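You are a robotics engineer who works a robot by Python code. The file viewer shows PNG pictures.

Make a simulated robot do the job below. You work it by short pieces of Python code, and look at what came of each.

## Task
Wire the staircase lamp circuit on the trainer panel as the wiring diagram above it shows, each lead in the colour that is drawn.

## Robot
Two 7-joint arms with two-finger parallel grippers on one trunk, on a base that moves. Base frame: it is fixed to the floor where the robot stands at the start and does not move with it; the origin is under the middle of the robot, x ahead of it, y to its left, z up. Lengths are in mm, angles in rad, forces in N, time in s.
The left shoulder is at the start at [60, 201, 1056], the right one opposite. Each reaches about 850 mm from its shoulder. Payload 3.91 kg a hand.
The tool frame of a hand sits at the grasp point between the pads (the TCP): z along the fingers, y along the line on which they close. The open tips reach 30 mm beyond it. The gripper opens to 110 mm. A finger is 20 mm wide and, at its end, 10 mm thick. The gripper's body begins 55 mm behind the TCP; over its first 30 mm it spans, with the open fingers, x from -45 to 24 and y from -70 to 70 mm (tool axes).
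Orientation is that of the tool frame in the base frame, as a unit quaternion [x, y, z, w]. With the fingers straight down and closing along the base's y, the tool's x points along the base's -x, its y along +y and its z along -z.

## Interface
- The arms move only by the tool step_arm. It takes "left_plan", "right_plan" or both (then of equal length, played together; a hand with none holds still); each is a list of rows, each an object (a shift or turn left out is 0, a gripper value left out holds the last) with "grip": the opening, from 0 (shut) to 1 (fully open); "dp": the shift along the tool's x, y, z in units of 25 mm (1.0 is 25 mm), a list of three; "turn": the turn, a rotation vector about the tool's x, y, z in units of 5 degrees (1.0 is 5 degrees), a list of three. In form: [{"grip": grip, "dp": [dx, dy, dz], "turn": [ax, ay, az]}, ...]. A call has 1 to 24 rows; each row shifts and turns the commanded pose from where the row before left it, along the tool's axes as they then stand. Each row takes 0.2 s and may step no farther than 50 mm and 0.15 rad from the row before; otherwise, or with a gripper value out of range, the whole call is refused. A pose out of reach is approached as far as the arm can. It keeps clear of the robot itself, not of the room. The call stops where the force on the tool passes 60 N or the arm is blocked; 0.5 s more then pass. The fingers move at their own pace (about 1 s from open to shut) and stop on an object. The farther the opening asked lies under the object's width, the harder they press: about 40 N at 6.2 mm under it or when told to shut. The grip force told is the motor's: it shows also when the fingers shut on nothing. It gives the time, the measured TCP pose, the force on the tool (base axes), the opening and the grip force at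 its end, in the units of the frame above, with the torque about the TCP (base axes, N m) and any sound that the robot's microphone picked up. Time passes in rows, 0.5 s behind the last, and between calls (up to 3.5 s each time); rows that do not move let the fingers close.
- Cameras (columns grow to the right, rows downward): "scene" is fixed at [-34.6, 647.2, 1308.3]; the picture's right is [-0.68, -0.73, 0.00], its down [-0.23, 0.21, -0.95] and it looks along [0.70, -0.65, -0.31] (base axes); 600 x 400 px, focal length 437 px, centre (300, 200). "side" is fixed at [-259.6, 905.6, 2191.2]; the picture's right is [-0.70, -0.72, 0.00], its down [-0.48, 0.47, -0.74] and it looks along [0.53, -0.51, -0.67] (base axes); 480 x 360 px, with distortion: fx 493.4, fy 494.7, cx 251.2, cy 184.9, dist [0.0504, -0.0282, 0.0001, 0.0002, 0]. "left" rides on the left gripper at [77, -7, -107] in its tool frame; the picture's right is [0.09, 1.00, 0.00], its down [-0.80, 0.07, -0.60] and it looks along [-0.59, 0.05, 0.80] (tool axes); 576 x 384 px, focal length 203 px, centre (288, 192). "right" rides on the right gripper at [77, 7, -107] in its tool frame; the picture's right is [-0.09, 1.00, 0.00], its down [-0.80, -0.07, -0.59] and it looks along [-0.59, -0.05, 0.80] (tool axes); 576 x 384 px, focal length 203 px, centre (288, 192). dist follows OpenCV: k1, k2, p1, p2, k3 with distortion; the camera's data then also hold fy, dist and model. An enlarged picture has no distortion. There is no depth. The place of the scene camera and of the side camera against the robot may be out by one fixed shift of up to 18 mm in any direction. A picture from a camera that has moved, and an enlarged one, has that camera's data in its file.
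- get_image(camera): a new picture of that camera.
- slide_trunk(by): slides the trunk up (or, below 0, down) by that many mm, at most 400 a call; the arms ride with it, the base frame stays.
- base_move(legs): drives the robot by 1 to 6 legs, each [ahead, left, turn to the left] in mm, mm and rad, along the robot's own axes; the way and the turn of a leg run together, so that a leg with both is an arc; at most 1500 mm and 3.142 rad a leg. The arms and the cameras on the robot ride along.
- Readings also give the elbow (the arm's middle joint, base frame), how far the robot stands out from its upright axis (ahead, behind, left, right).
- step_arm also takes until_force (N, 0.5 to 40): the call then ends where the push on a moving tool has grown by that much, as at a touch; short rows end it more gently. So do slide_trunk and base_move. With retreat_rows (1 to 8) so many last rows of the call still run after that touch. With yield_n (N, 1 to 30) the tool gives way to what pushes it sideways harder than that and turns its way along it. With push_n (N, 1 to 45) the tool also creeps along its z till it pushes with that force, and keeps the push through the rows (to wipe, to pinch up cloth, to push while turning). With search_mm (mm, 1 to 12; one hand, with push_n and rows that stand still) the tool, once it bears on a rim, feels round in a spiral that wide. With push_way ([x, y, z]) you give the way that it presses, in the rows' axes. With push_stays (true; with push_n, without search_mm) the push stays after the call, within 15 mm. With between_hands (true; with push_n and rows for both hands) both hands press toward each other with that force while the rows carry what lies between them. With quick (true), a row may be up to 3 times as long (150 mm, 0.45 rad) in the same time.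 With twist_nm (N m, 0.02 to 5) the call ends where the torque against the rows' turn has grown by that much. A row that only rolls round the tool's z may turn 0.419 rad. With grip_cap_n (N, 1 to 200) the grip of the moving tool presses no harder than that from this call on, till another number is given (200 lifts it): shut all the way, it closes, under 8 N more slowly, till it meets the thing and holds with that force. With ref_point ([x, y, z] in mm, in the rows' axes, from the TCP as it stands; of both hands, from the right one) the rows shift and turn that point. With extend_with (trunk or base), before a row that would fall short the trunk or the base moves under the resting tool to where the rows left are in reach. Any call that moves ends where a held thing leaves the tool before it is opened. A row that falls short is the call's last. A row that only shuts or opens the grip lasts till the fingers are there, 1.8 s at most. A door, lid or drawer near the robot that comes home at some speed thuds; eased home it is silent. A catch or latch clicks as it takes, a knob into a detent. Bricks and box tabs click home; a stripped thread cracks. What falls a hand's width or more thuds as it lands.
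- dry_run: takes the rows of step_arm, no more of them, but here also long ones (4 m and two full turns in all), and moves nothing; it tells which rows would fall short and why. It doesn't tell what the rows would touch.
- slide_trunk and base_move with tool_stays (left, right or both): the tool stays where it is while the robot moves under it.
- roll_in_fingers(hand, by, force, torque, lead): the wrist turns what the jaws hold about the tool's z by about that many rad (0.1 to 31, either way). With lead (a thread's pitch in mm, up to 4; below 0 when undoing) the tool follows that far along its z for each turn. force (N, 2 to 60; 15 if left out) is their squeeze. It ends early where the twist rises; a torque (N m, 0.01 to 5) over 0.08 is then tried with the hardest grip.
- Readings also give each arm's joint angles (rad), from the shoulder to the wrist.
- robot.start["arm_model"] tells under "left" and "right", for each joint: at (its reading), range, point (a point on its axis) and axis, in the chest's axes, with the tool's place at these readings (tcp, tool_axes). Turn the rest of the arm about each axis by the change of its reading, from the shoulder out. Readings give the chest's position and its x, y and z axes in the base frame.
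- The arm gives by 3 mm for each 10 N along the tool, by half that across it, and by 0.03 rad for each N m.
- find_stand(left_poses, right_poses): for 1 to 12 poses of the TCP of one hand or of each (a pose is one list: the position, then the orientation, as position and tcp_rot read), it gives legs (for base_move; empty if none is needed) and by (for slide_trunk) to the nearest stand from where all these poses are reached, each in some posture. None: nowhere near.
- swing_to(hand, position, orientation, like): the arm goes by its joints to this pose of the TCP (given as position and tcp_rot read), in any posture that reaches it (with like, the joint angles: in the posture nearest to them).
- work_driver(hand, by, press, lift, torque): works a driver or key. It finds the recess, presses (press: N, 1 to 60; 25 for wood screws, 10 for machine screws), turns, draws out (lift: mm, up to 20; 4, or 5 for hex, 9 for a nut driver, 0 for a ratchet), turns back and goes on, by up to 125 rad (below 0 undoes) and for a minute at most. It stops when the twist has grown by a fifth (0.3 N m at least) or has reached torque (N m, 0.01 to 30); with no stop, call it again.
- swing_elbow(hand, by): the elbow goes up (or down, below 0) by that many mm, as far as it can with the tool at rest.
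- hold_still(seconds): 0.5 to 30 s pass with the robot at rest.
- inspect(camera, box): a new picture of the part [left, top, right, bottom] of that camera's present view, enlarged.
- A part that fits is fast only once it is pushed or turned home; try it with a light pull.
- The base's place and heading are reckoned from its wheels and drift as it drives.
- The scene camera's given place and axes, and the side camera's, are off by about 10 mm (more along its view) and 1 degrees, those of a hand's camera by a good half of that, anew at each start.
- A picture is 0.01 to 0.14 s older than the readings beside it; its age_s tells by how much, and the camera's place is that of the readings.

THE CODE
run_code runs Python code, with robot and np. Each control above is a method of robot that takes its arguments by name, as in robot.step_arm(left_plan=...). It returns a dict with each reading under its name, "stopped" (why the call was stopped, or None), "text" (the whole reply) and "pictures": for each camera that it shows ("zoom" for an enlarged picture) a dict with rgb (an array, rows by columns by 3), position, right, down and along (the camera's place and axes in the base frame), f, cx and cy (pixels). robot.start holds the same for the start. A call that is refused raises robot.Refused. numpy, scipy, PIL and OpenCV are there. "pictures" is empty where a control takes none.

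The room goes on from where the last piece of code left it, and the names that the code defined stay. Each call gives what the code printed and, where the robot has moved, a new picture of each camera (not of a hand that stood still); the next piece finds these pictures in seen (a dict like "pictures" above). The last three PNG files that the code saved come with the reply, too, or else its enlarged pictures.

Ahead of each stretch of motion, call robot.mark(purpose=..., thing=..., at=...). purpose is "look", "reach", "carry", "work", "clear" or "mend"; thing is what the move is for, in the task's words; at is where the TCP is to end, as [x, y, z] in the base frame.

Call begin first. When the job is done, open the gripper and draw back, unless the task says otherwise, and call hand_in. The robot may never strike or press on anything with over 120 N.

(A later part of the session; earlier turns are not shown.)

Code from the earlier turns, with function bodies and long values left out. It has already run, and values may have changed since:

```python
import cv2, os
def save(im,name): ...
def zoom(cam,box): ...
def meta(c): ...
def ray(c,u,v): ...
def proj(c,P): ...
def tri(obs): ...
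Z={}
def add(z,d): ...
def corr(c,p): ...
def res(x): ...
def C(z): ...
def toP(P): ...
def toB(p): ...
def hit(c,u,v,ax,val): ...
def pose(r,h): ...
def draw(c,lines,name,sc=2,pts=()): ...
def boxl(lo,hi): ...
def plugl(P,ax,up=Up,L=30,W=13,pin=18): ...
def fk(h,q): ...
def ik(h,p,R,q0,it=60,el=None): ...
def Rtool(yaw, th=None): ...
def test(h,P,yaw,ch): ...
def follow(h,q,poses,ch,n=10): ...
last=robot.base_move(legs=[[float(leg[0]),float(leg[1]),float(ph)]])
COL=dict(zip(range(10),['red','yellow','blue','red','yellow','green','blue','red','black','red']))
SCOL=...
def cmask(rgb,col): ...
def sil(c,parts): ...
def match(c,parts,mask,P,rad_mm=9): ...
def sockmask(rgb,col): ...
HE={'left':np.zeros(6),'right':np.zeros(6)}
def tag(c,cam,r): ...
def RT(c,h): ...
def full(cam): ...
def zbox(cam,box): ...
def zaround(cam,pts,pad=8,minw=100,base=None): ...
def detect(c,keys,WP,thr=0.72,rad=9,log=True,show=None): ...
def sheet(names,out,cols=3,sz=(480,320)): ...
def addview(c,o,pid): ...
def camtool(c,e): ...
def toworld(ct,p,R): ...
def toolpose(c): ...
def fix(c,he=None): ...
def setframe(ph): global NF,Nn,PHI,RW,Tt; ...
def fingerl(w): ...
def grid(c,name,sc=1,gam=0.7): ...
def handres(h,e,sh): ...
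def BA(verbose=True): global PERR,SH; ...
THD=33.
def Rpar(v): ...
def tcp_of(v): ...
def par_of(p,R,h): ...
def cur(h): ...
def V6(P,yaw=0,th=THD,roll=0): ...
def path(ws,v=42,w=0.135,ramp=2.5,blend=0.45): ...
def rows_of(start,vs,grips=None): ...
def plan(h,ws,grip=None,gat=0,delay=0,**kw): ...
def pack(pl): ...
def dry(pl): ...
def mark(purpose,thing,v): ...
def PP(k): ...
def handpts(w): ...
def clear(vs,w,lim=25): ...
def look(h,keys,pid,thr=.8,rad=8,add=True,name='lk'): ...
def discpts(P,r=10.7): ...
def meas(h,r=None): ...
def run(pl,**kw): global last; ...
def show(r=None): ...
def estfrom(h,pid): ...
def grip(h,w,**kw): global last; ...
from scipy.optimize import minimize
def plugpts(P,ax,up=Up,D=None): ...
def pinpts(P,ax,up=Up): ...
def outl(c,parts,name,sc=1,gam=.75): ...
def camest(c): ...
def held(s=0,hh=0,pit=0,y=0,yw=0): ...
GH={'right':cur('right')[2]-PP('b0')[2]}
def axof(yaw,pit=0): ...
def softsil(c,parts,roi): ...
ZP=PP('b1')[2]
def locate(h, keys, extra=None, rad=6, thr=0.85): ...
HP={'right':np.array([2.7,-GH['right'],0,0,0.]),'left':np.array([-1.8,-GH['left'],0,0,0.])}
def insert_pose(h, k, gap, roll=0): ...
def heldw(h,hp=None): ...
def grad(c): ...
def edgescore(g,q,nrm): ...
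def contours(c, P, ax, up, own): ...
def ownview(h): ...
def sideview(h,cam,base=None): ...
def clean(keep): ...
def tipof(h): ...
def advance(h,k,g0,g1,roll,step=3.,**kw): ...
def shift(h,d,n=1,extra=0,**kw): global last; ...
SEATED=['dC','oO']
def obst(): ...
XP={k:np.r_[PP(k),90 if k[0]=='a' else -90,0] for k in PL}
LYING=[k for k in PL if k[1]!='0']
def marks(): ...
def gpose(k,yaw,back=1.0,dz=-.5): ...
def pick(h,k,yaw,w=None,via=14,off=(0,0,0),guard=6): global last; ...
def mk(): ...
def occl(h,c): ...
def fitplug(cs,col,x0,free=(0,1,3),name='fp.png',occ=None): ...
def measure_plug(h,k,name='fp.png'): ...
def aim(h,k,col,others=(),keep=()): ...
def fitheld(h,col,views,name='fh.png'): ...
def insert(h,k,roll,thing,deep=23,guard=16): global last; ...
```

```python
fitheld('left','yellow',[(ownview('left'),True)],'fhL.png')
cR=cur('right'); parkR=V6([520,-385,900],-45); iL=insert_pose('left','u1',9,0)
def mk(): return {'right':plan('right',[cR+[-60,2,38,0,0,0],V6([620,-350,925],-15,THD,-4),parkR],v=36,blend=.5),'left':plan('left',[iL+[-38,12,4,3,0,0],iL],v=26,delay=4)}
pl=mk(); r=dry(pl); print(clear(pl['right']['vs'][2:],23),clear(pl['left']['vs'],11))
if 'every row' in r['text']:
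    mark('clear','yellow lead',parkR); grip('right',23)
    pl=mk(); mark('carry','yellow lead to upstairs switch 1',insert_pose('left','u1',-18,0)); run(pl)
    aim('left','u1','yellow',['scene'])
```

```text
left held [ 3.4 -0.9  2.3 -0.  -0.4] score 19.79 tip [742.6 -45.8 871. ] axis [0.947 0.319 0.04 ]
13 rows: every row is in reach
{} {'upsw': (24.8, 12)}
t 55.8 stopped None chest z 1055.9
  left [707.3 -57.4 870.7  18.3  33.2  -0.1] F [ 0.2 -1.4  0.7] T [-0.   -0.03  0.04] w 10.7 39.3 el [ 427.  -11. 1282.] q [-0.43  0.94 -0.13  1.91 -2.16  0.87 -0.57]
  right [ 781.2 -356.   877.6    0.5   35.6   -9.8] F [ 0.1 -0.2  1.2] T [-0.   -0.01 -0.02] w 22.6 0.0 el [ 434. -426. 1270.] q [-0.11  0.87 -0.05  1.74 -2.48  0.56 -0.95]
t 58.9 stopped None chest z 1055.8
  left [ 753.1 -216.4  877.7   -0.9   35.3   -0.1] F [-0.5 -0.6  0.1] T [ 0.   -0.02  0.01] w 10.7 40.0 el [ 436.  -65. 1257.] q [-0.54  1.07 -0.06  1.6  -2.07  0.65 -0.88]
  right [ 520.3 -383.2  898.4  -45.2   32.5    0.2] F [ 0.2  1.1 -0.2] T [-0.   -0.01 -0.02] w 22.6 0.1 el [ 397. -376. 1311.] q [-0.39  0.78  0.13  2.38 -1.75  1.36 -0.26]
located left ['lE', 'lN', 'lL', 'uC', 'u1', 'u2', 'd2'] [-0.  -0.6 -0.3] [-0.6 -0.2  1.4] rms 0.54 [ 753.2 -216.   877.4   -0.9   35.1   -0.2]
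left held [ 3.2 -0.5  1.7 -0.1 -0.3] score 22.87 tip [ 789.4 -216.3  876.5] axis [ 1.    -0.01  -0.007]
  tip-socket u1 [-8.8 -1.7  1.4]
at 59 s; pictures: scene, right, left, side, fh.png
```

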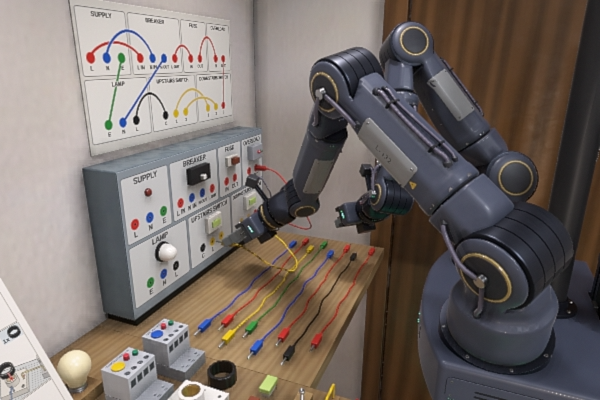

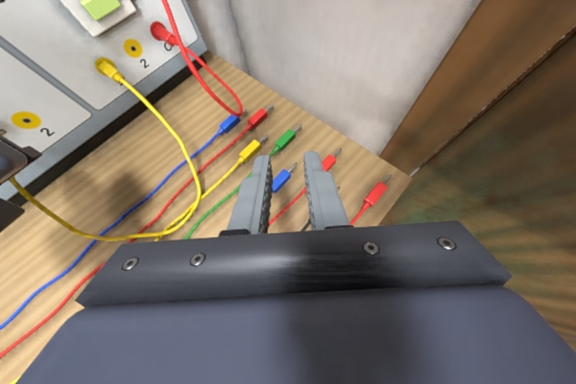

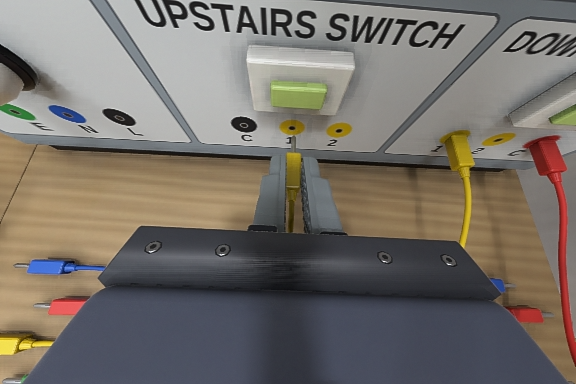

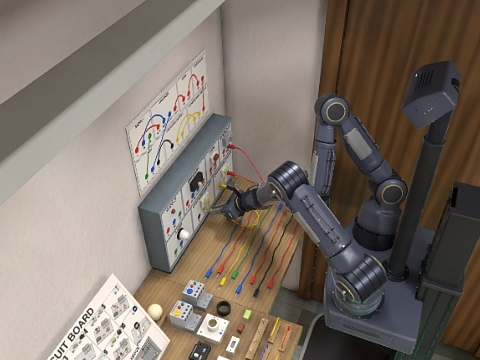

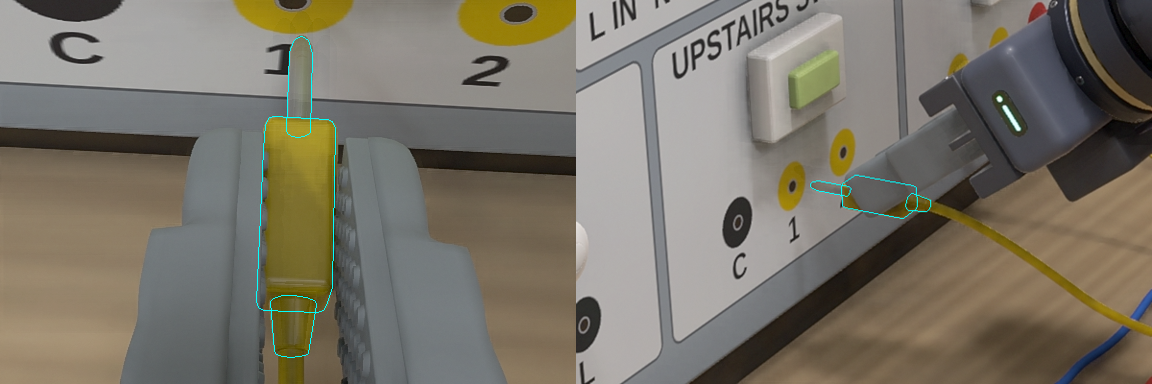

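```python
def insert(h,k,roll,thing,deep=23,guard=16,end=16.5):
    global last
    mark('work',thing,insert_pose(h,k,-18,roll))
    gs=[6,3,0,-3,-7,-11,-15,-19,-deep,-deep]
    vs=[insert_pose(h,k,g,roll) for g in gs]+[insert_pose(h,k,-end,roll)]
    r=run({h:dict(vs=vs,rows=rows_of(meas(h),vs))},until_force=guard,retreat_rows=1)
    d=tipof(h)-PP(k); ok='snap' in r['text'] and d[0]>15.5; print('  tip-socket',np.round(d,1),'OK' if ok else 'NOT HOME')
    if ok: SEATED.append(k)
    return ok
ok=insert('left','u1',0,'yellow lead into upstairs switch 1')
```

```text
t 61.5 stopped None chest z 1054.7
  left [ 780.1 -214.7  875.8   -0.5   34.8   -0. ] F [ 4.7 -3.  -0.5] T [-0.07 -0.1  -0.15] w 10.7 39.6 el [ 443.  -67. 1246.] q [-0.52  1.11 -0.08  1.51 -2.05  0.62 -0.93]
  right [ 521.5 -384.5  897.6  -45.1   32.5    0.2] F [ 0.8 -0.2  0.1] T [ 0.01 -0.04  0.01] w 22.6 0.0 el [ 397. -376. 1311.] q [-0.39  0.78  0.13  2.37 -1.76  1.36 -0.27]
   ['heard: snap']
  tip-socket [18.1 -0.1 -0. ] OK
at 61 s; pictures: scene, left, side
```

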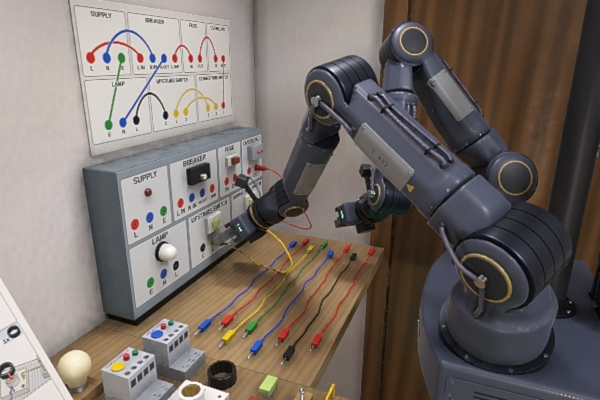

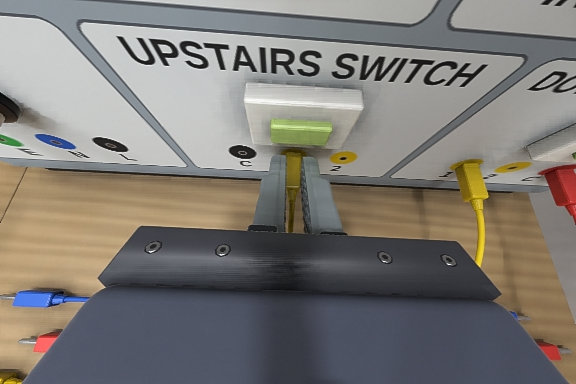

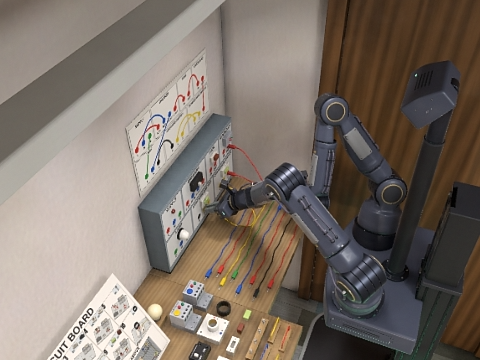

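```python
cL=cur('left'); wL=V6([590,20,915],25); gR=gpose('b8',-82); preR=gR+[-2,3,30,0,0,0]
def mk(): return {'left':plan('left',[cL+[-65,3,42,0,0,0],V6([640,-90,935],10),wL],v=38,blend=.5),'right':plan('right',[V6([498,-398,865],-75),preR],grip=23,v=22,w=.11,delay=5)}
pl=mk(); r=dry(pl); print(clear(pl['left']['vs'][2:],23),clear(pl['right']['vs'],23))
if 'every row' in r['text']:
    mark('clear','yellow lead',wL); grip('left',23)
    pl=mk(); mark('reach','black lead (lamp L to upstairs switch C)',gR); run(pl)
    measure_plug('right','b8'); clean(['fp.png'])
```

```text
13 rows: every row is in reach
{} {}
t 62.6 stopped None chest z 1055.4
  left [ 778.6 -214.3  876.7   -0.7   34.8   -0.1] F [-0.3 -0.2  0.2] T [ 0.01  0.02 -0.03] w 23.0 0.1 el [ 443.  -67. 1246.] q [-0.52  1.11 -0.08  1.51 -2.05  0.61 -0.93]
  right [ 520.9 -382.7  898.   -45.2   32.5    0.2] F [-0.5 -0.1  0.2] T [-0.03 -0.03  0.  ] w 22.6 0.0 el [ 397. -376. 1311.] q [-0.39  0.78  0.13  2.37 -1.76  1.36 -0.26]
t 66.1 stopped None chest z 1055.4
  left [587.6  20.1 913.4  25.4  33.1   0. ] F [ 0.7  0.6 -0.7] T [-0.01  0.03  0.  ] w 23.0 0.0 el [ 363.   31. 1340.] q [-0.47  0.65 -0.16  2.36 -2.16  1.01 -0.41]
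  right [ 496.5 -401.5  835.3  -82.    32.7    0.1] F [0.2 1.1 0.3] T [0.04 0.02 0.04] w 22.6 0.1 el [ 454. -345. 1249.] q [-0.34  1.04  0.09  2.03 -1.31  1.44 -0.1 ]
located right [] [0. 0. 0.] [0. 0. 0.] rms 0.0 [ 496.1 -401.   835.3  -81.8   32.6    0.3]
plug [ 498.3 -405.7  806.7  -89.     0. ] score 0.92
  moved by [ 0.  -0.7  0.   1.   0. ]
at 66 s; pictures: scene, right, left, side, fp.png
```

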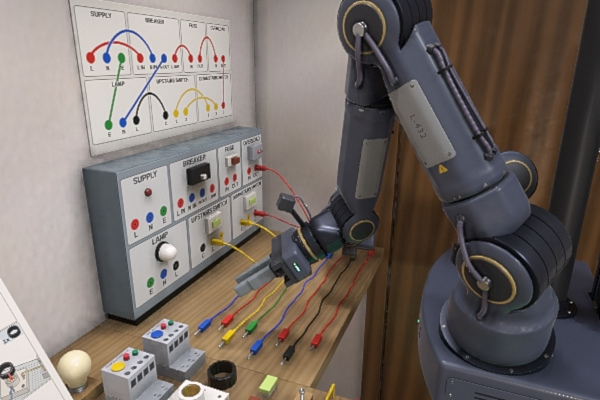

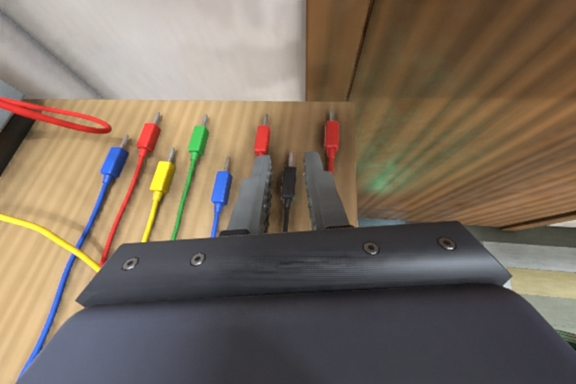

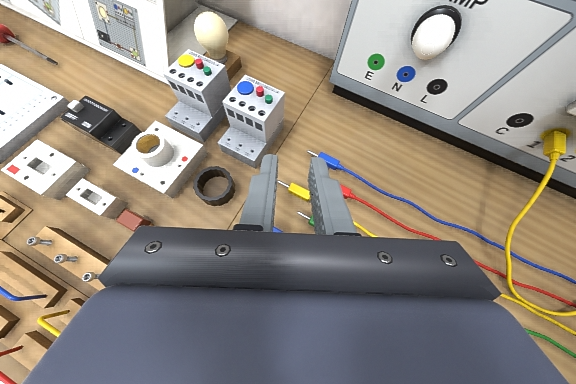

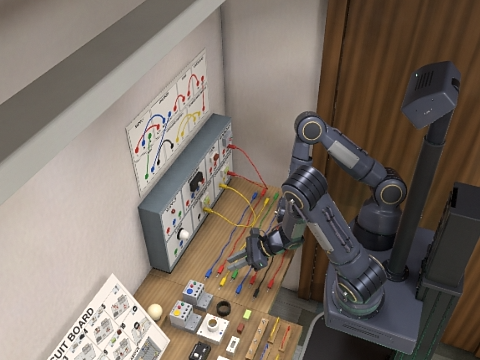

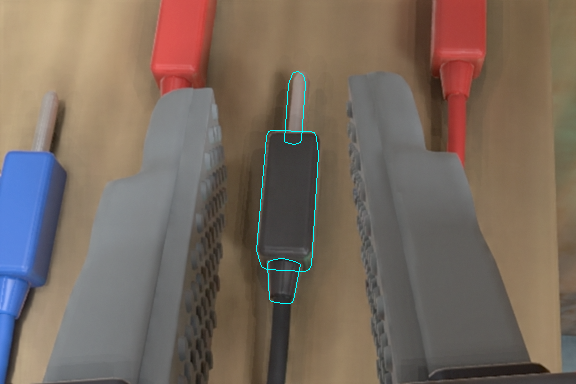

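```python
def marks(): return [k for k in SCOL if k not in SEATED]
def marks2(h): return marks()+[k for k in STILL if k in LYING and k[0]==('a' if h=='left' else 'b') and k[1]!='8']
STILL=set(k for k in LYING)
_cm=cmask
def cmask2(c,col,P):
    if col!='black': return cmask(c['rgb'],col)
    q=proj(c,P).astype(int); g=cv2.GaussianBlur(c['rgb'].astype(np.uint8),(5,5),0).max(2).astype(float)
    v=np.median(g[q[1]-30:q[1]+30,q[0]-12:q[0]+12]); return g<v*1.45+4
def fitheld(h,col,views,name='fh.png'):
    gs=[grad(c) for c,_ in views]; sg=np.array([6,1.0,4,.5,1.5]); pri=np.array([0,-GH[h],0,0,0])
    c0=views[0][0]; m=2.0*cmask2(c0,col,heldw(h,pri)[0])-1; roi=(200,40,380,384); m=m[roi[1]:roi[3],roi[0]:roi[2]]
    ref=softsil(c0,plugpts(*heldw(h,pri)),roi).sum()
    def cost(x):
        P,ax,up=heldw(h,x); t=0
        for (c,own),g in zip(views,gs):
            for q,n,w in contours(c,P,ax,up,own): t+=w*edgescore(g,q,n).mean()
        t+=20*(softsil(c0,plugpts(P,ax,up),roi)*m).sum()/ref
        return -t+0.15*(((x-pri)/sg)**2).sum()
    best=None
    cand=sorted([(cost(pri+[s,0,p,0,y]),s,p,y) for s in np.arange(-5,7.1,.5) for p in (-3,-1.5,0,1.5,3) for y in (-.7,0,.7)])[:4]
    for _,s,p,y in cand:
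        x=pri+[s,0,p,0,y]; r=minimize(cost,x,method='Nelder-Mead',options=dict(initial_simplex=np.vstack([x,x+np.diag([.6,.6,1.5,.3,.8])]),xatol=.05,fatol=3e-3))
        if best is None or r.fun<best.fun: best=r
    HP[h]=best.x; P,ax,up=heldw(h); names=[]
    for i,(c,_) in enumerate(views): outl(c,plugpts(P,ax,up)+[pinpts(P,ax,up)],'_%d.png'%i); names.append('_%d.png'%i)
    sheet(names,name,len(names),(576,384)); fitheld.score=-best.fun
    print(h,'held',np.round(best.x,1),'score',round(-best.fun,2),'tip',np.round(toP(P+33*ax),1),'axis',np.round(toP(ax),3))
def measure_plug(h,k,name='fp.png'):
    b=locate(h,[m for m in marks2(h) if m!=k]); x=XP[k]
    c=camest(zaround(h,[toB(x[:3])+axof(x[3])*s for s in (-30,40)],12,96,base=b))
    old=x.copy(); XP[k]=fitplug([c],COL[int(k[1])],x,name=name,occ=occl(h,c)); print('  moved by',np.round(XP[k]-old,1)); return XP[k]
def pick(h,k,yaw,w=None,via=14,off=(0,0,0),guard=6):
    global last
    g=gpose(k,yaw)+np.r_[off,0,0,0]; mid=g+[0,0,via,0,0,0]
    p=plan(h,[mid,g],grip=w,v=10,ramp=1.5); print('  clear',clear(p['vs'],w or last[h+'_gripper_width'],15))
    p['rows']+=[dict(dp=[0,0,0]),dict(grip=0.)]
    r=run({h:p},until_force=guard)
    if r['stopped']: return False
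    LYING.remove(k); locate(h,marks2(h)); GH[h]=cur(h)[2]-ZP; HP[h]=np.array([1.,-GH[h],0,0,0])
    fitheld(h,COL[int(k[1])],[(ownview(h),True)],'fh.png')
    return 9<r[h+'_gripper_width']<13
measure_plug('right','b8')
if pick('right','b8',-84):
    cR=cur('right'); wR=V6([585,-322,905],-14); gL=gpose('a8',82); preL=gL+[-2,-3,30,0,0,0]
    pl={'right':plan('right',[cR+[8,22,50,8,0,0],wR],v=26,w=.13),'left':plan('left',[V6([505,15,875],65),preL],v=22,w=.12,delay=4)}
    r=dry(pl); print(clear(pl['right']['vs'],11),clear(pl['left']['vs'],23))
    if 'every row' in r['text']:
        mark('reach','black lead, other plug',gL); run(pl); measure_plug('left','a8')
clean(['fp.png','fh.png'])
```

```text
located right ['b7', 'b5', 'b4', 'b2', 'b9', 'b3'] [0.2 0.6 0.4] [-0.3 -0.3  0.2] rms 0.64 [ 496.3 -400.5  835.7  -81.8   32.6    0.3]
plug [ 498.5 -405.2  806.7  -89.2    0. ] score 0.94
  moved by [ 0.3  0.5  0.  -0.3  0. ]
  clear {'bench': (1.4, 4)}
t 68.7 stopped None chest z 1055.4
  left [587.6  20.1 913.4  25.4  33.1   0. ] F [ 0.1  0.1 -0.3] T [-0.01 -0.02 -0.02] w 23.0 0.0 el [ 362.   30. 1341.] q [-0.47  0.65 -0.16  2.36 -2.16  1.01 -0.41]
  right [ 498.  -407.   806.8  -84.5   33.1   -0.4] F [-0.9  0.3  1. ] T [-0.03  0.   -0.02] w 10.8 40.6 el [ 469. -343. 1225.] q [-0.31  1.12  0.06  1.97 -1.31  1.41 -0.08]
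located right ['b7', 'b5', 'b4', 'b2', 'b9', 'b3'] [-0.3  0.5  0.1] [-1.3  1.1  1.7] rms 0.52 [ 498.1 -405.7  806.6  -84.4   33.1   -0.3]
right held [-0.5 -0.3  2.  -0.1  0.1] score 22.55 tip [ 501.3 -438.   807.5] axis [ 0.096 -0.995  0.034]
15 rows: every row is in reach
{'bench': (6.3, 0)} {}
t 72.0 stopped None chest z 1054.9
  left [493.5  10.7 836.7  82.2  32.8   0. ] F [-0.5  0.4 -0.5] T [-0.03  0.   -0.04] w 23.0 0.0 el [ 433.  -68. 1257.] q [-0.55  1.08 -0.05  1.96 -1.13  1.35 -0.16]
  right [ 584.4 -322.   905.8  -13.7   33.2    0.1] F [-0.  -0.3  0.4] T [-0.05  0.02  0.01] w 10.8 40.2 el [ 382. -403. 1321.] q [-0.33  0.69  0.07  2.38 -2.29  1.1  -0.47]
located left ['a4', 'a2', 'a6', 'a5', 'a3'] [ 0.7 -0.3  0.2] [0.1 0.  0.5] rms 0.52 [494.7  10.1 836.6  82.3  32.6  -0. ]
plug [499.9  27.1 806.5  95.2   0. ] score 0.94
  moved by [ 2.  11.2  0.   5.2  0. ]
at 72 s; pictures: scene, right, left, side, fh.png, fp.png
```

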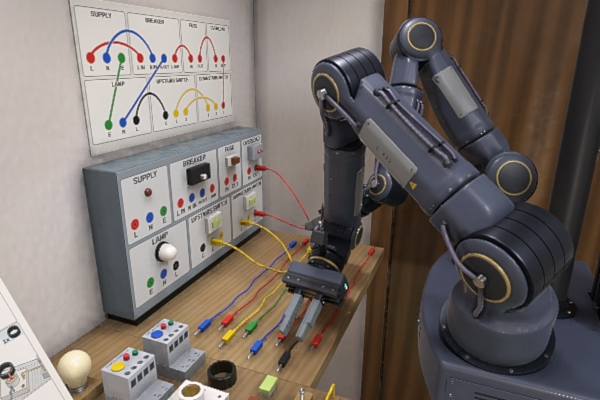

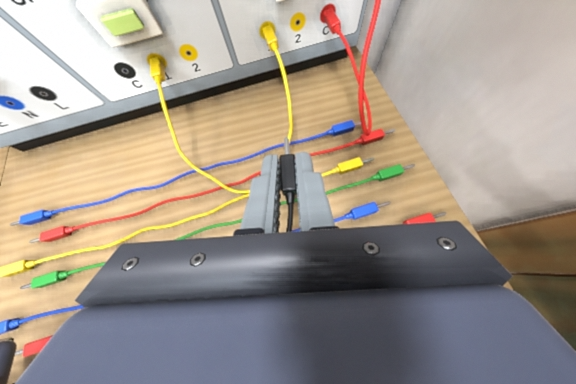

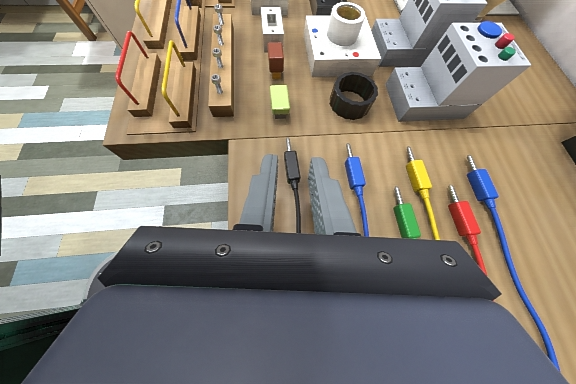

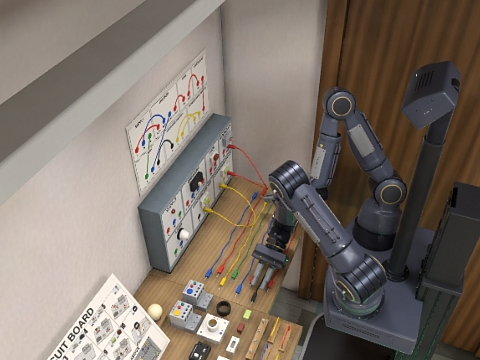

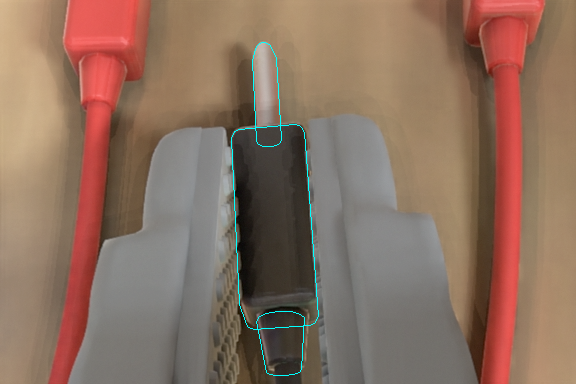

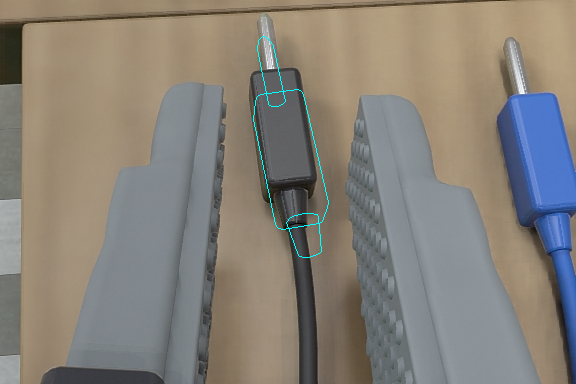

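```python
def cmask(rgb,col):
    if col!='black': return _cm(rgb,col)
    hsv=cv2.cvtColor(cv2.GaussianBlur(rgb.astype(np.uint8),(5,5),0),cv2.COLOR_RGB2HSV).astype(float)
    S,V=hsv[...,1]/255,hsv[...,2]/255; med=np.median(V)
    return ((S<.2)&(V<.68*med))|(V<.3*med)
XP['a8'][1]+=6
measure_plug('left','a8'); clean(['fp.png'])
```

```text
located left ['a4', 'a2', 'a6', 'a5', 'a3'] [ 0.6 -0.3  0.2] [0.1 0.  0.5] rms 0.53 [494.7  10.1 836.6  82.3  32.6  -0. ]
plug [498.9  33.2 806.5  91.8   0. ] score 0.83
  moved by [-1.   0.1  0.  -3.4  0. ]
at 72 s; pictures: fp.png
```

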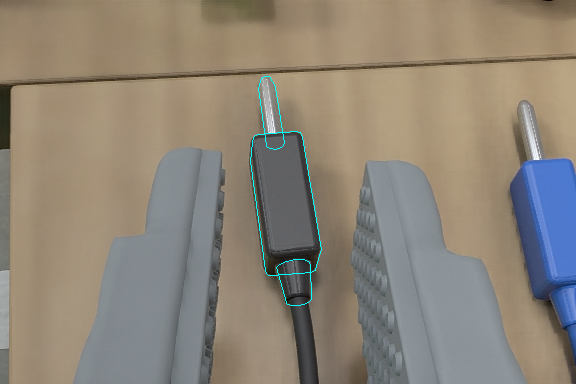

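```python
mark('reach','black lead, other plug',gpose('a8',86))
if pick('left','a8',86,via=16):
    cL=cur('left'); iL=insert_pose('left','lL',9,0); wR=V6([640,-280,925],-8)
    pl={'left':plan('left',[cL+[25,-20,75,-15,0,0],iL+[-70,8,12,8,0,0],iL],v=34,w=.135),'right':plan('right',[wR],v=12,delay=5)}
    r=dry(pl); print(clear(pl['left']['vs'],11),clear(pl['right']['vs'],11))
    if 'every row' in r['text']:
        mark('carry','black lead to lamp L',insert_pose('left','lL',-18,0)); run(pl)
        aim('left','lL','black',['scene'])
```

```text
clear {'bench': (1.2, 5)}
t 74.8 stopped None chest z 1055.0
  left [499.6  30.9 805.9  85.9  33.3   0.2] F [0.1 0.4 1.4] T [ 0.01 -0.    0.  ] w 10.9 40.1 el [ 451.  -65. 1236.] q [-0.48  1.15 -0.09  1.92 -1.15  1.3  -0.13]
  right [ 584.5 -322.1  905.8  -13.9   33.2    0. ] F [-1.1 -0.1  0.3] T [0.01 0.05 0.02] w 10.7 40.3 el [ 382. -403. 1321.] q [-0.33  0.69  0.07  2.38 -2.29  1.1  -0.47]
located left ['a4', 'a2', 'a6'] [ 0.2 -0.2 -0.2] [-0.1  0.2  0.4] rms 0.22 [500.   32.  805.6  85.9  33.    0.1]
left held [0.9 1.3 3.6 0.3 0.1] score 24.61 tip [502.8  65.8 808.9] axis [0.074 0.995 0.062]
15 rows: every row is in reach
{'bench': (6.8, 0), 'bulb': (15.5, 14)} {}
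t 78.2 stopped None chest z 1055.4
  left [755.1 -72.6 874.5   0.3  36.6  -0.3] F [ 0.  -0.9 -0.2] T [ 0.03 -0.    0.03] w 10.9 40.1 el [ 430.   25. 1280.] q [-0.28  0.89 -0.11  1.81 -2.48  0.55 -0.66]
  right [ 641.  -279.2  925.6   -7.8   33.2    0. ] F [0.2 0.2 0.2] T [-0.   -0.01 -0.01] w 10.7 39.8 el [ 381. -399. 1326.] q [-0.35  0.69  0.08  2.19 -2.25  0.93 -0.66]
located left ['lE', 'lL', 'uC', 'u2'] [-0.5 -0.2 -0.4] [ 1.   0.6 -0.8] rms 0.39 [754.7 -73.3 873.9   0.2  36.4  -0.3]
left held [ 1.3  1.1 -0.  -0.  -0.8] score 25.61 tip [789.  -72.8 873. ] axis [ 0.998  0.017 -0.059]
  tip-socket lL [-9.3  2.1 -2.2]
at 78 s; pictures: scene, right, left, side, fh.png
```

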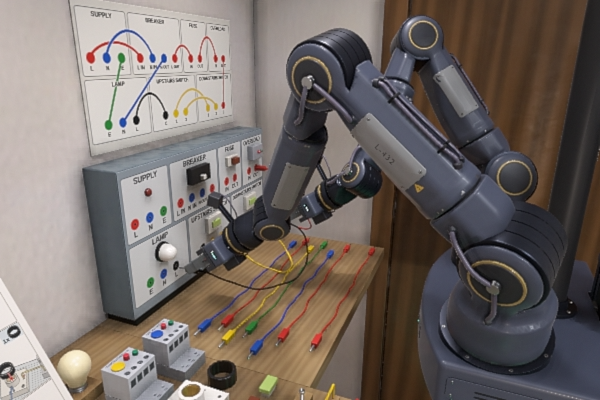

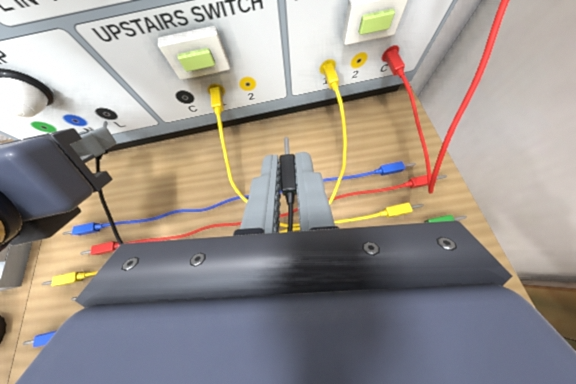

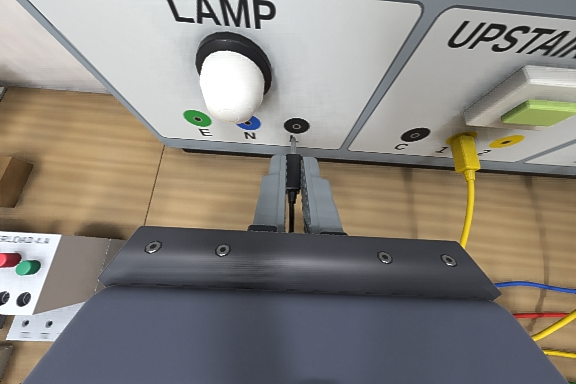

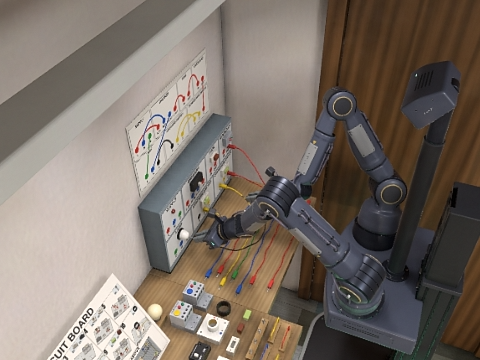

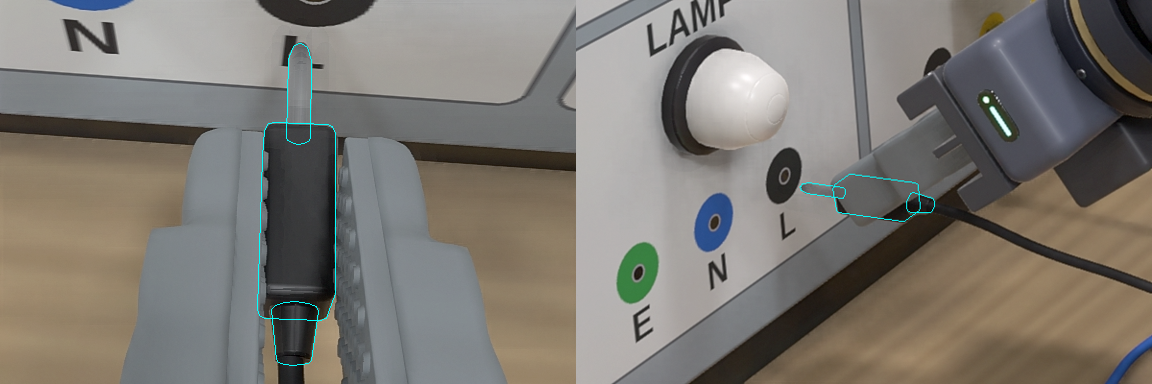

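```python
ok=insert('left','lL',0,'black lead into lamp L')
```

```text
t 80.8 stopped None chest z 1054.1
  left [781.2 -76.  874.1  -0.6  33.3   0.1] F [-0.6  2.1 -0.3] T [0.03 0.03 0.16] w 10.9 39.2 el [ 445.   28. 1268.] q [-0.25  0.94 -0.09  1.73 -2.55  0.58 -0.64]
  right [ 642.  -280.1  925.3   -7.8   33.2    0. ] F [ 0.8 -0.2 -0.2] T [-0.01 -0.01  0.02] w 10.7 40.4 el [ 381. -399. 1326.] q [-0.35  0.69  0.07  2.19 -2.25  0.93 -0.66]
   ['heard: snap']
  tip-socket [17.3 -1.  -0.1] OK
at 81 s; pictures: scene, left, side
```

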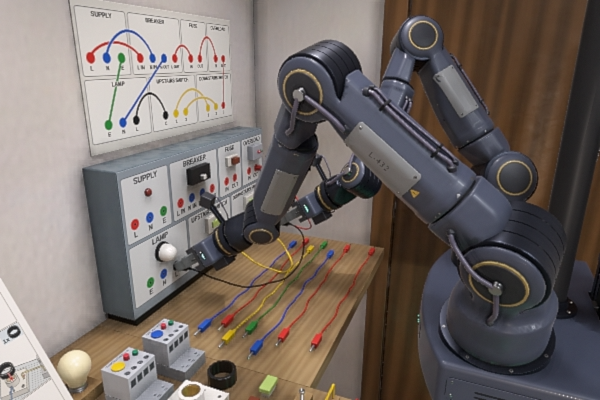

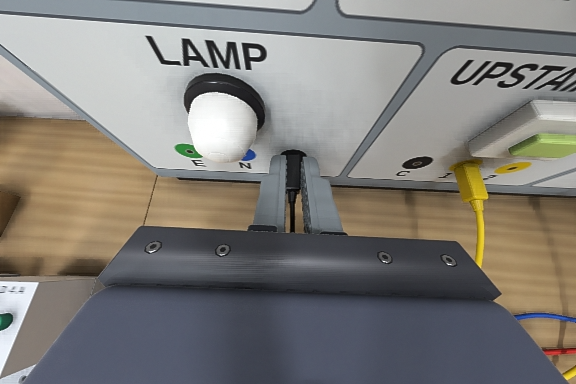

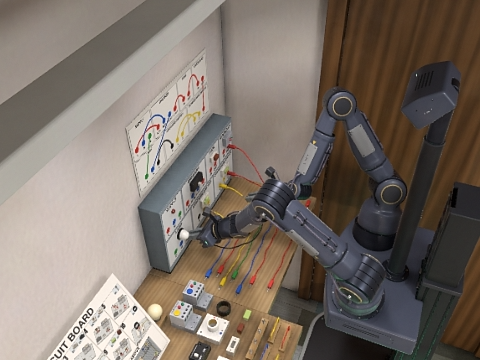

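```python
cL=cur('left'); wL=V6([665,15,900],18); HP['right'][2]=0.5; iR=insert_pose('right','uC',9,0)
def mk(): return {'left':plan('left',[cL+[-75,0,45,0,0,0],wL],v=28,blend=.45),'right':plan('right',[iR+[-45,-12,12,-2,0,0],iR],v=24,delay=3)}
pl=mk(); r=dry(pl); print(clear(pl['left']['vs'][1:],23),clear(pl['right']['vs'],11))
if 'every row' in r['text']:
    mark('clear','black lead',wL); grip('left',23)
    pl=mk(); mark('carry','black lead to upstairs switch C',insert_pose('right','uC',-18,0)); run(pl)
    aim('right','uC','black',['left'])
```

```text
12 rows: every row is in reach
{'panel': (23.7, 0), 'bulb': (3.0, 0), 'plug_lL': (3.4, 0)} {'plug_u1': (16.2, 10), 'upsw': (22.9, 11)}
t 81.5 stopped None chest z 1054.2
  left [779.3 -76.8 875.3  -1.1  33.2   0.2] F [-0.1  0.5 -0.2] T [-0.01 -0.04 -0.05] w 23.0 0.2 el [ 444.   30. 1265.] q [-0.25  0.94 -0.09  1.73 -2.56  0.57 -0.64]
  right [ 640.  -280.6  925.8   -7.9   33.2    0.1] F [-0.3 -0.5  0.1] T [ 0.03 -0.01  0.02] w 10.7 40.1 el [ 381. -399. 1326.] q [-0.35  0.69  0.08  2.19 -2.25  0.93 -0.66]
t 84.6 stopped None chest z 1054.2
  left [665.   16.2 897.9  18.4  33.3  -0.4] F [-0.1  0.1 -0.2] T [ 0.   -0.02 -0.02] w 23.0 0.0 el [ 395.   48. 1317.] q [-0.28  0.72 -0.12  2.15 -2.36  0.87 -0.51]
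  right [ 756.2 -172.9  873.7    0.    33.1   -0.1] F [0.1 0.5 0. ] T [0. 0. 0.] w 10.7 39.4 el [ 452. -335. 1250.] q [-0.38  1.06  0.08  1.66 -2.25  0.77 -0.85]
located right ['lN', 'uC', 'u2'] [ 0.3 -0.5  0.2] [-0.8 -0.5 -0.2] rms 0.34 [ 757.  -172.7  872.8   -0.1   33.     0. ]
located left ['lE', 'lN', 'uC'] [0.5 0.  0.2] [ 0.8  0.1 -0.2] rms 0.25 [665.8  16.9 898.2  18.3  33.1  -0.4]
right held [ 0.1 -0.4  0.2  0.   0.1] score 26.12 tip [ 790.1 -172.8  872.5] axis [ 1.    -0.003  0.002]
  tip-socket uC [-8.2  1.8 -2.6]
at 85 s; pictures: scene, right, left, side, fh.png
```

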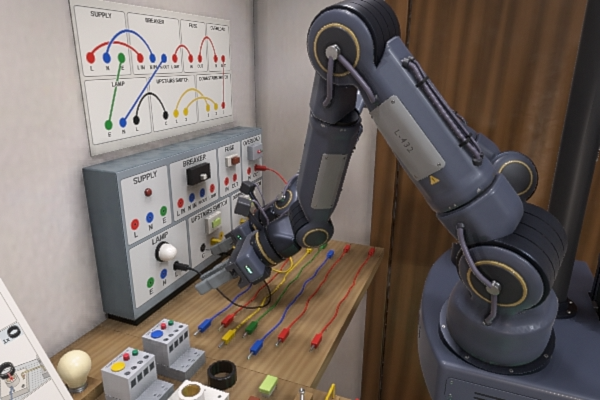

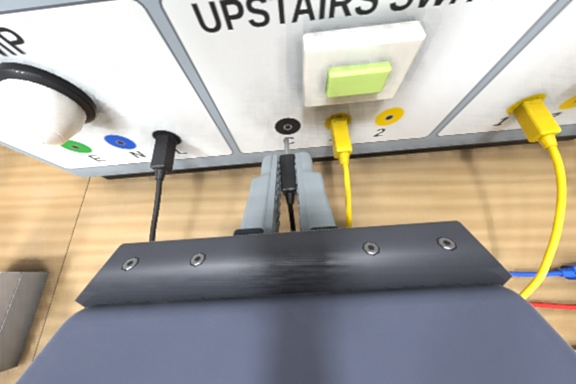

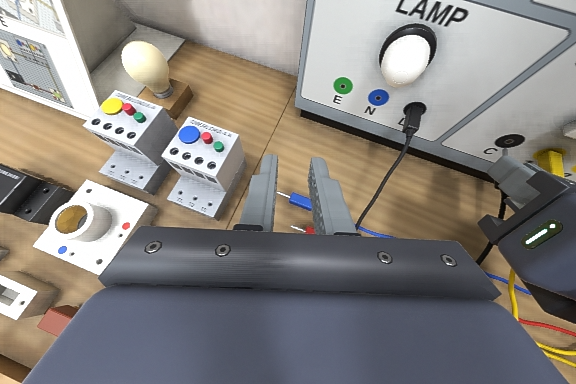

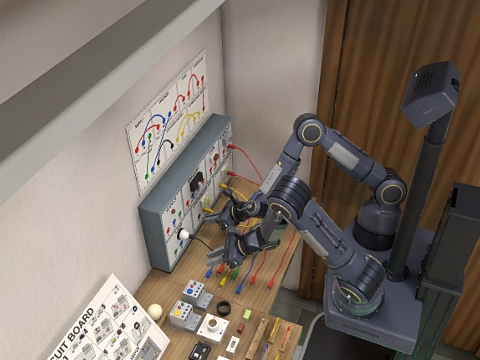

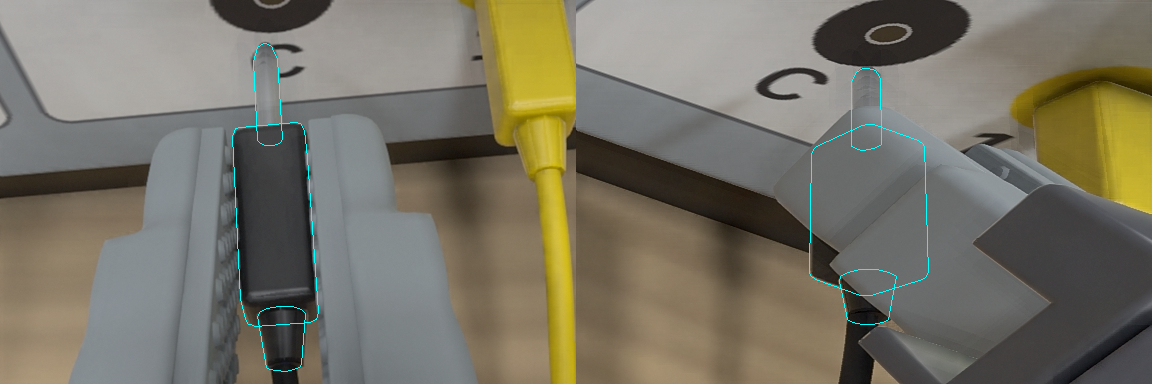

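```python
ok=insert('right','uC',0,'black lead into upstairs switch C')
```

```text
t 87.6 stopped None chest z 1054.1
  left [665.3  16.3 897.8  18.4  33.3  -0.4] F [ 0.  -0.2  0.9] T [ 0.04 -0.02 -0.01] w 23.0 0.0 el [ 395.   48. 1317.] q [-0.28  0.72 -0.12  2.15 -2.36  0.87 -0.51]
  right [ 783.6 -175.3  876.1    0.4   33.6   -0.1] F [2.1 1.4 0.1] T [ 0.03 -0.05  0.02] w 10.7 40.4 el [ 454. -333. 1244.] q [-0.36  1.07  0.06  1.57 -2.2   0.69 -0.92]
   ['heard: snap']
  tip-socket [18.4 -0.5  0.4] OK
at 88 s; pictures: scene, right, side
```

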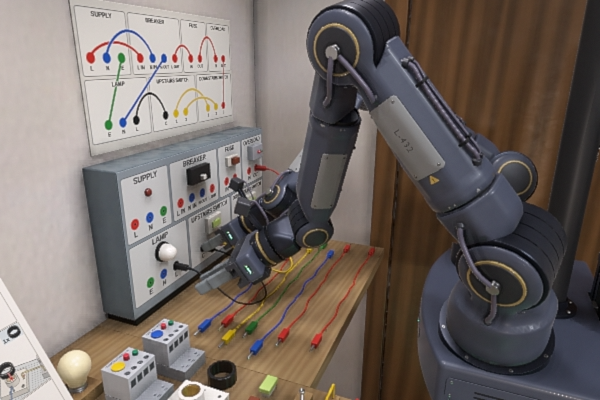

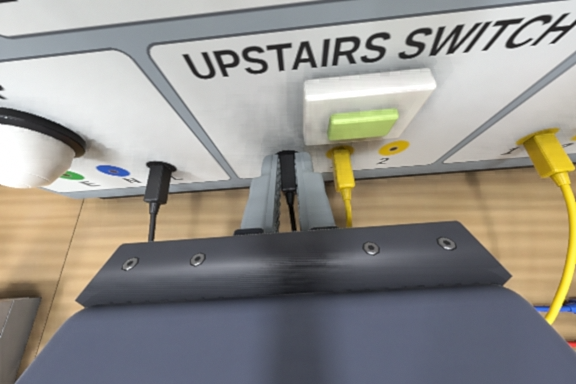

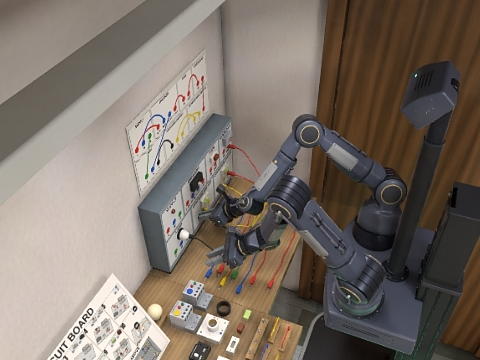

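```python
cR=cur('right'); wR=V6([650,-378,910],-30); gL=gpose('a2',66); preL=gL+[-3,-4,30,0,0,0]
def mk(): return {'right':plan('right',[cR+[-75,-5,48,0,0,0],wR],v=36,blend=.45),'left':plan('left',[preL+[-6,5,32,-10,0,0],preL],grip=27,v=22,w=.11,delay=4)}
pl=mk(); r=dry(pl); print(clear(pl['right']['vs'][2:],23),clear(pl['left']['vs']+[gL],27))
if 'every row' in r['text']:
    mark('clear','black lead',wR); grip('right',23)
    pl=mk(); mark('reach','blue lead (breaker N OUT to lamp N)',gL); run(pl)
    measure_plug('left','a2'); Z['s']=zbox('scene',[150,215,345,345]); save(Z['s']['rgb'],'z.png'); clean(['fp.png','z.png'])
```

```text
14 rows: every row is in reach
{} {'bench': (1.3, 14)}
t 88.5 stopped None chest z 1054.2
  left [665.1  16.2 897.8  18.4  33.3  -0.4] F [ 0.9 -0.1 -0.5] T [-0.01  0.   -0.05] w 23.0 0.0 el [ 395.   48. 1317.] q [-0.28  0.72 -0.12  2.15 -2.36  0.87 -0.51]
  right [ 781.4 -176.1  876.1    0.4   33.6   -0.1] F [-0.1 -0.1  0.4] T [-0.01 -0.04  0.02] w 23.0 0.1 el [ 455. -334. 1245.] q [-0.36  1.07  0.06  1.57 -2.2   0.69 -0.92]
t 92.3 stopped None chest z 1054.3
  left [676.9  -5.  836.   65.8  32.9   0.2] F [-0.9 -0.5 -0.4] T [-0.02 -0.02  0.01] w 26.8 0.0 el [ 465.  -48. 1221.] q [-0.41  1.18 -0.06  1.52 -1.41  1.31 -0.61]
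  right [ 648.4 -377.4  910.   -30.3   32.9    0.1] F [-0.3 -0.9  0.3] T [-0.01 -0.02 -0.02] w 23.0 0.0 el [ 392. -404. 1317.] q [-0.3   0.73 -0.01  2.12 -2.06  1.04 -0.6 ]
located left ['lE', 'lN', 'a4'] [-0.1 -0.5  0.3] [-0.  -0.2  0.2] rms 0.23 [676.9  -4.9 836.6  65.8  32.7  -0. ]
plug [680.4   1.9 806.6  88.8   0. ] score 0.82
  moved by [ 0.3 -0.3  0.  -1.2  0. ]
at 92 s; pictures: scene, right, left, side, fp.png, z.png
```

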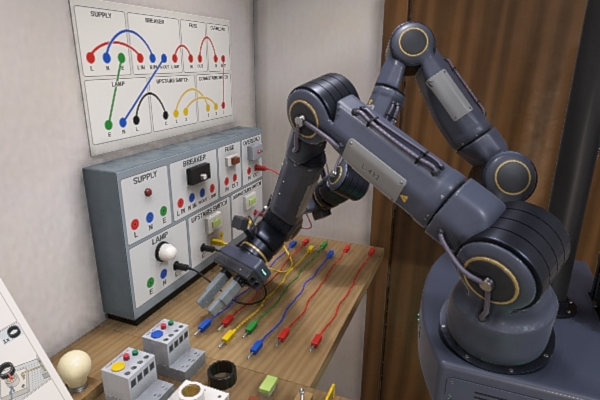

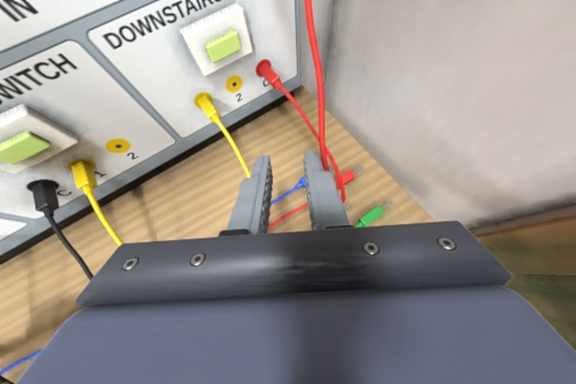

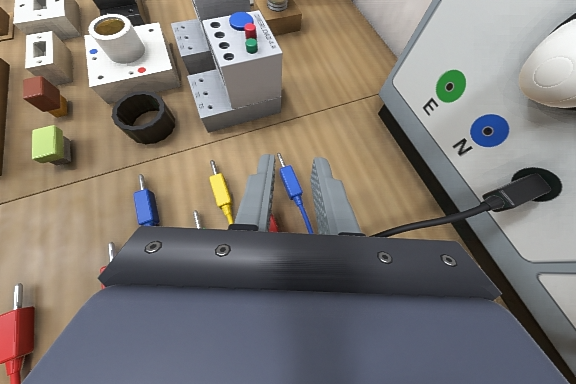

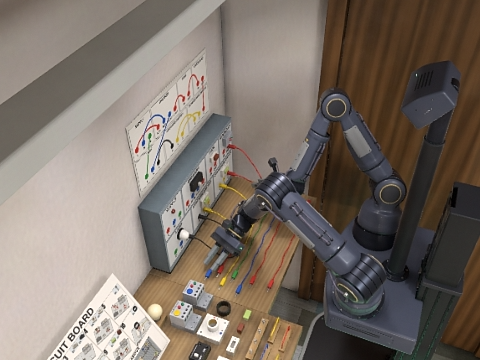

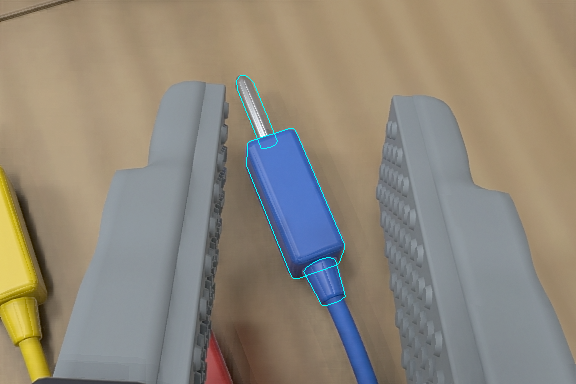

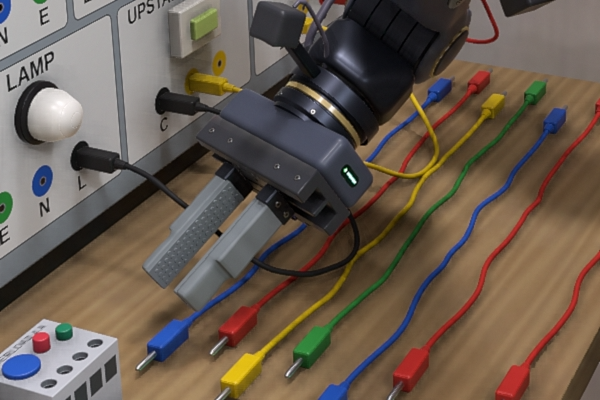

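```python
def fitheld(h,col,views,name='fh.png'):
    gs=[grad(c) for c,_ in views]; sg=np.array([6,1.0,1.5 if len(views)==1 else 2.5,.5,1.5]); pri=np.array([0,-GH[h],0,0,0])
    c0=views[0][0]; m=2.0*cmask2(c0,col,heldw(h,pri)[0])-1; roi=(200,40,380,384); m=m[roi[1]:roi[3],roi[0]:roi[2]]
    ref=softsil(c0,plugpts(*heldw(h,pri)),roi).sum()
    def cost(x):
        P,ax,up=heldw(h,x); t=0
        for (c,own),g in zip(views,gs):
            for q,n,w in contours(c,P,ax,up,own): t+=w*edgescore(g,q,n).mean()
        t+=20*(softsil(c0,plugpts(P,ax,up),roi)*m).sum()/ref
        return -t+0.15*(((x-pri)/sg)**2).sum()
    best=None
    cand=sorted([(cost(pri+[s,0,p,0,y]),s,p,y) for s in np.arange(-5,7.1,.5) for p in (-3,-1.5,0,1.5,3) for y in (-.7,0,.7)])[:4]
    for _,s,p,y in cand:
        x=pri+[s,0,p,0,y]; r=minimize(cost,x,method='Nelder-Mead',options=dict(initial_simplex=np.vstack([x,x+np.diag([.6,.6,1.5,.3,.8])]),xatol=.05,fatol=3e-3))
        if best is None or r.fun<best.fun: best=r
    HP[h]=best.x; P,ax,up=heldw(h); names=[]
    for i,(c,_) in enumerate(views): outl(c,plugpts(P,ax,up)+[pinpts(P,ax,up)],'_%d.png'%i); names.append('_%d.png'%i)
    sheet(names,name,len(names),(576,384)); fitheld.score=-best.fun
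    print(h,'held',np.round(best.x,1),'score',round(-best.fun,2),'tip',np.round(toP(P+33*ax),1),'axis',np.round(toP(ax),3))
if pick('left','a2',66,off=(1.3,-0.3,0)):
    cL=cur('left'); wL=V6([640,-20,842],28); gR=gpose('b2',-74); preR=gR+[-2,4,28,0,0,0]
    pl={'left':plan('left',[cL+[-8,-6,30,-6,0,0],wL],v=20,w=.11),'right':plan('right',[preR+[-8,22,28,6,0,0],preR],grip=25,v=22,w=.11,delay=3)}
    r=dry(pl); print(clear(pl['left']['vs'],11),clear(pl['right']['vs'],25))
    if 'every row' in r['text']:
        mark('reach','blue lead, other plug',gR); run(pl); measure_plug('right','b2')
clean(['fp.png','fh.png'])
```

```text
clear {'bench': (1.3, 4)}
t 95.6 stopped None chest z 1054.3
  left [680.2   0.3 807.2  66.2  32.7   0.1] F [ 0.2  0.2 -0.3] T [0.01 0.01 0.  ] w 10.7 39.9 el [ 475.  -54. 1197.] q [-0.39  1.24 -0.08  1.48 -1.43  1.28 -0.58]
  right [ 648.3 -377.2  910.   -30.3   32.9    0.1] F [-0.9  0.1  0.8] T [-0.01  0.    0.04] w 23.0 0.1 el [ 392. -404. 1317.] q [-0.3   0.73 -0.01  2.12 -2.06  1.04 -0.6 ]
located left ['lE', 'lN', 'a4', 'a6'] [-0.6 -0.3 -0.3] [-0.9  0.   1.4] rms 0.46 [680.    1.8 807.   66.3  32.7   0.1]
left held [ 4.3 -0.6  0.5  0.  -0.6] score 20.53 tip [694.7  36.  806.9] axis [0.392 0.92  0.014]
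13 rows: every row is in reach
{'bench': (5.8, 0)} {}
t 98.5 stopped None chest z 1053.9
  left [639.2 -20.3 842.8  28.1  33.4  -0.3] F [ 0.4  0.9 -0.3] T [0.03 0.03 0.01] w 10.7 40.1 el [ 431.  -25. 1275.] q [-0.46  0.97 -0.15  2.09 -2.12  1.03 -0.33]
  right [ 671.2 -415.3  834.   -73.9   32.8   -0.2] F [ 0.   0.  -0.4] T [-0.03  0.    0.  ] w 24.7 0.0 el [ 476. -353. 1215.] q [-0.26  1.14 -0.02  1.52 -1.44  1.35 -0.59]
located right ['d2', 'b7', 'b9'] [0.6 1.6 0.1] [-0.2  0.8 -1. ] rms 0.68 [ 672.  -413.   833.4  -73.9   32.8    0. ]
plug [ 675.3 -401.6  806.5  -80.7    0. ] score 0.94
  moved by [ 1.  17.4  0.   9.3  0. ]
at 99 s; pictures: scene, right, left, side, fh.png, fp.png
```

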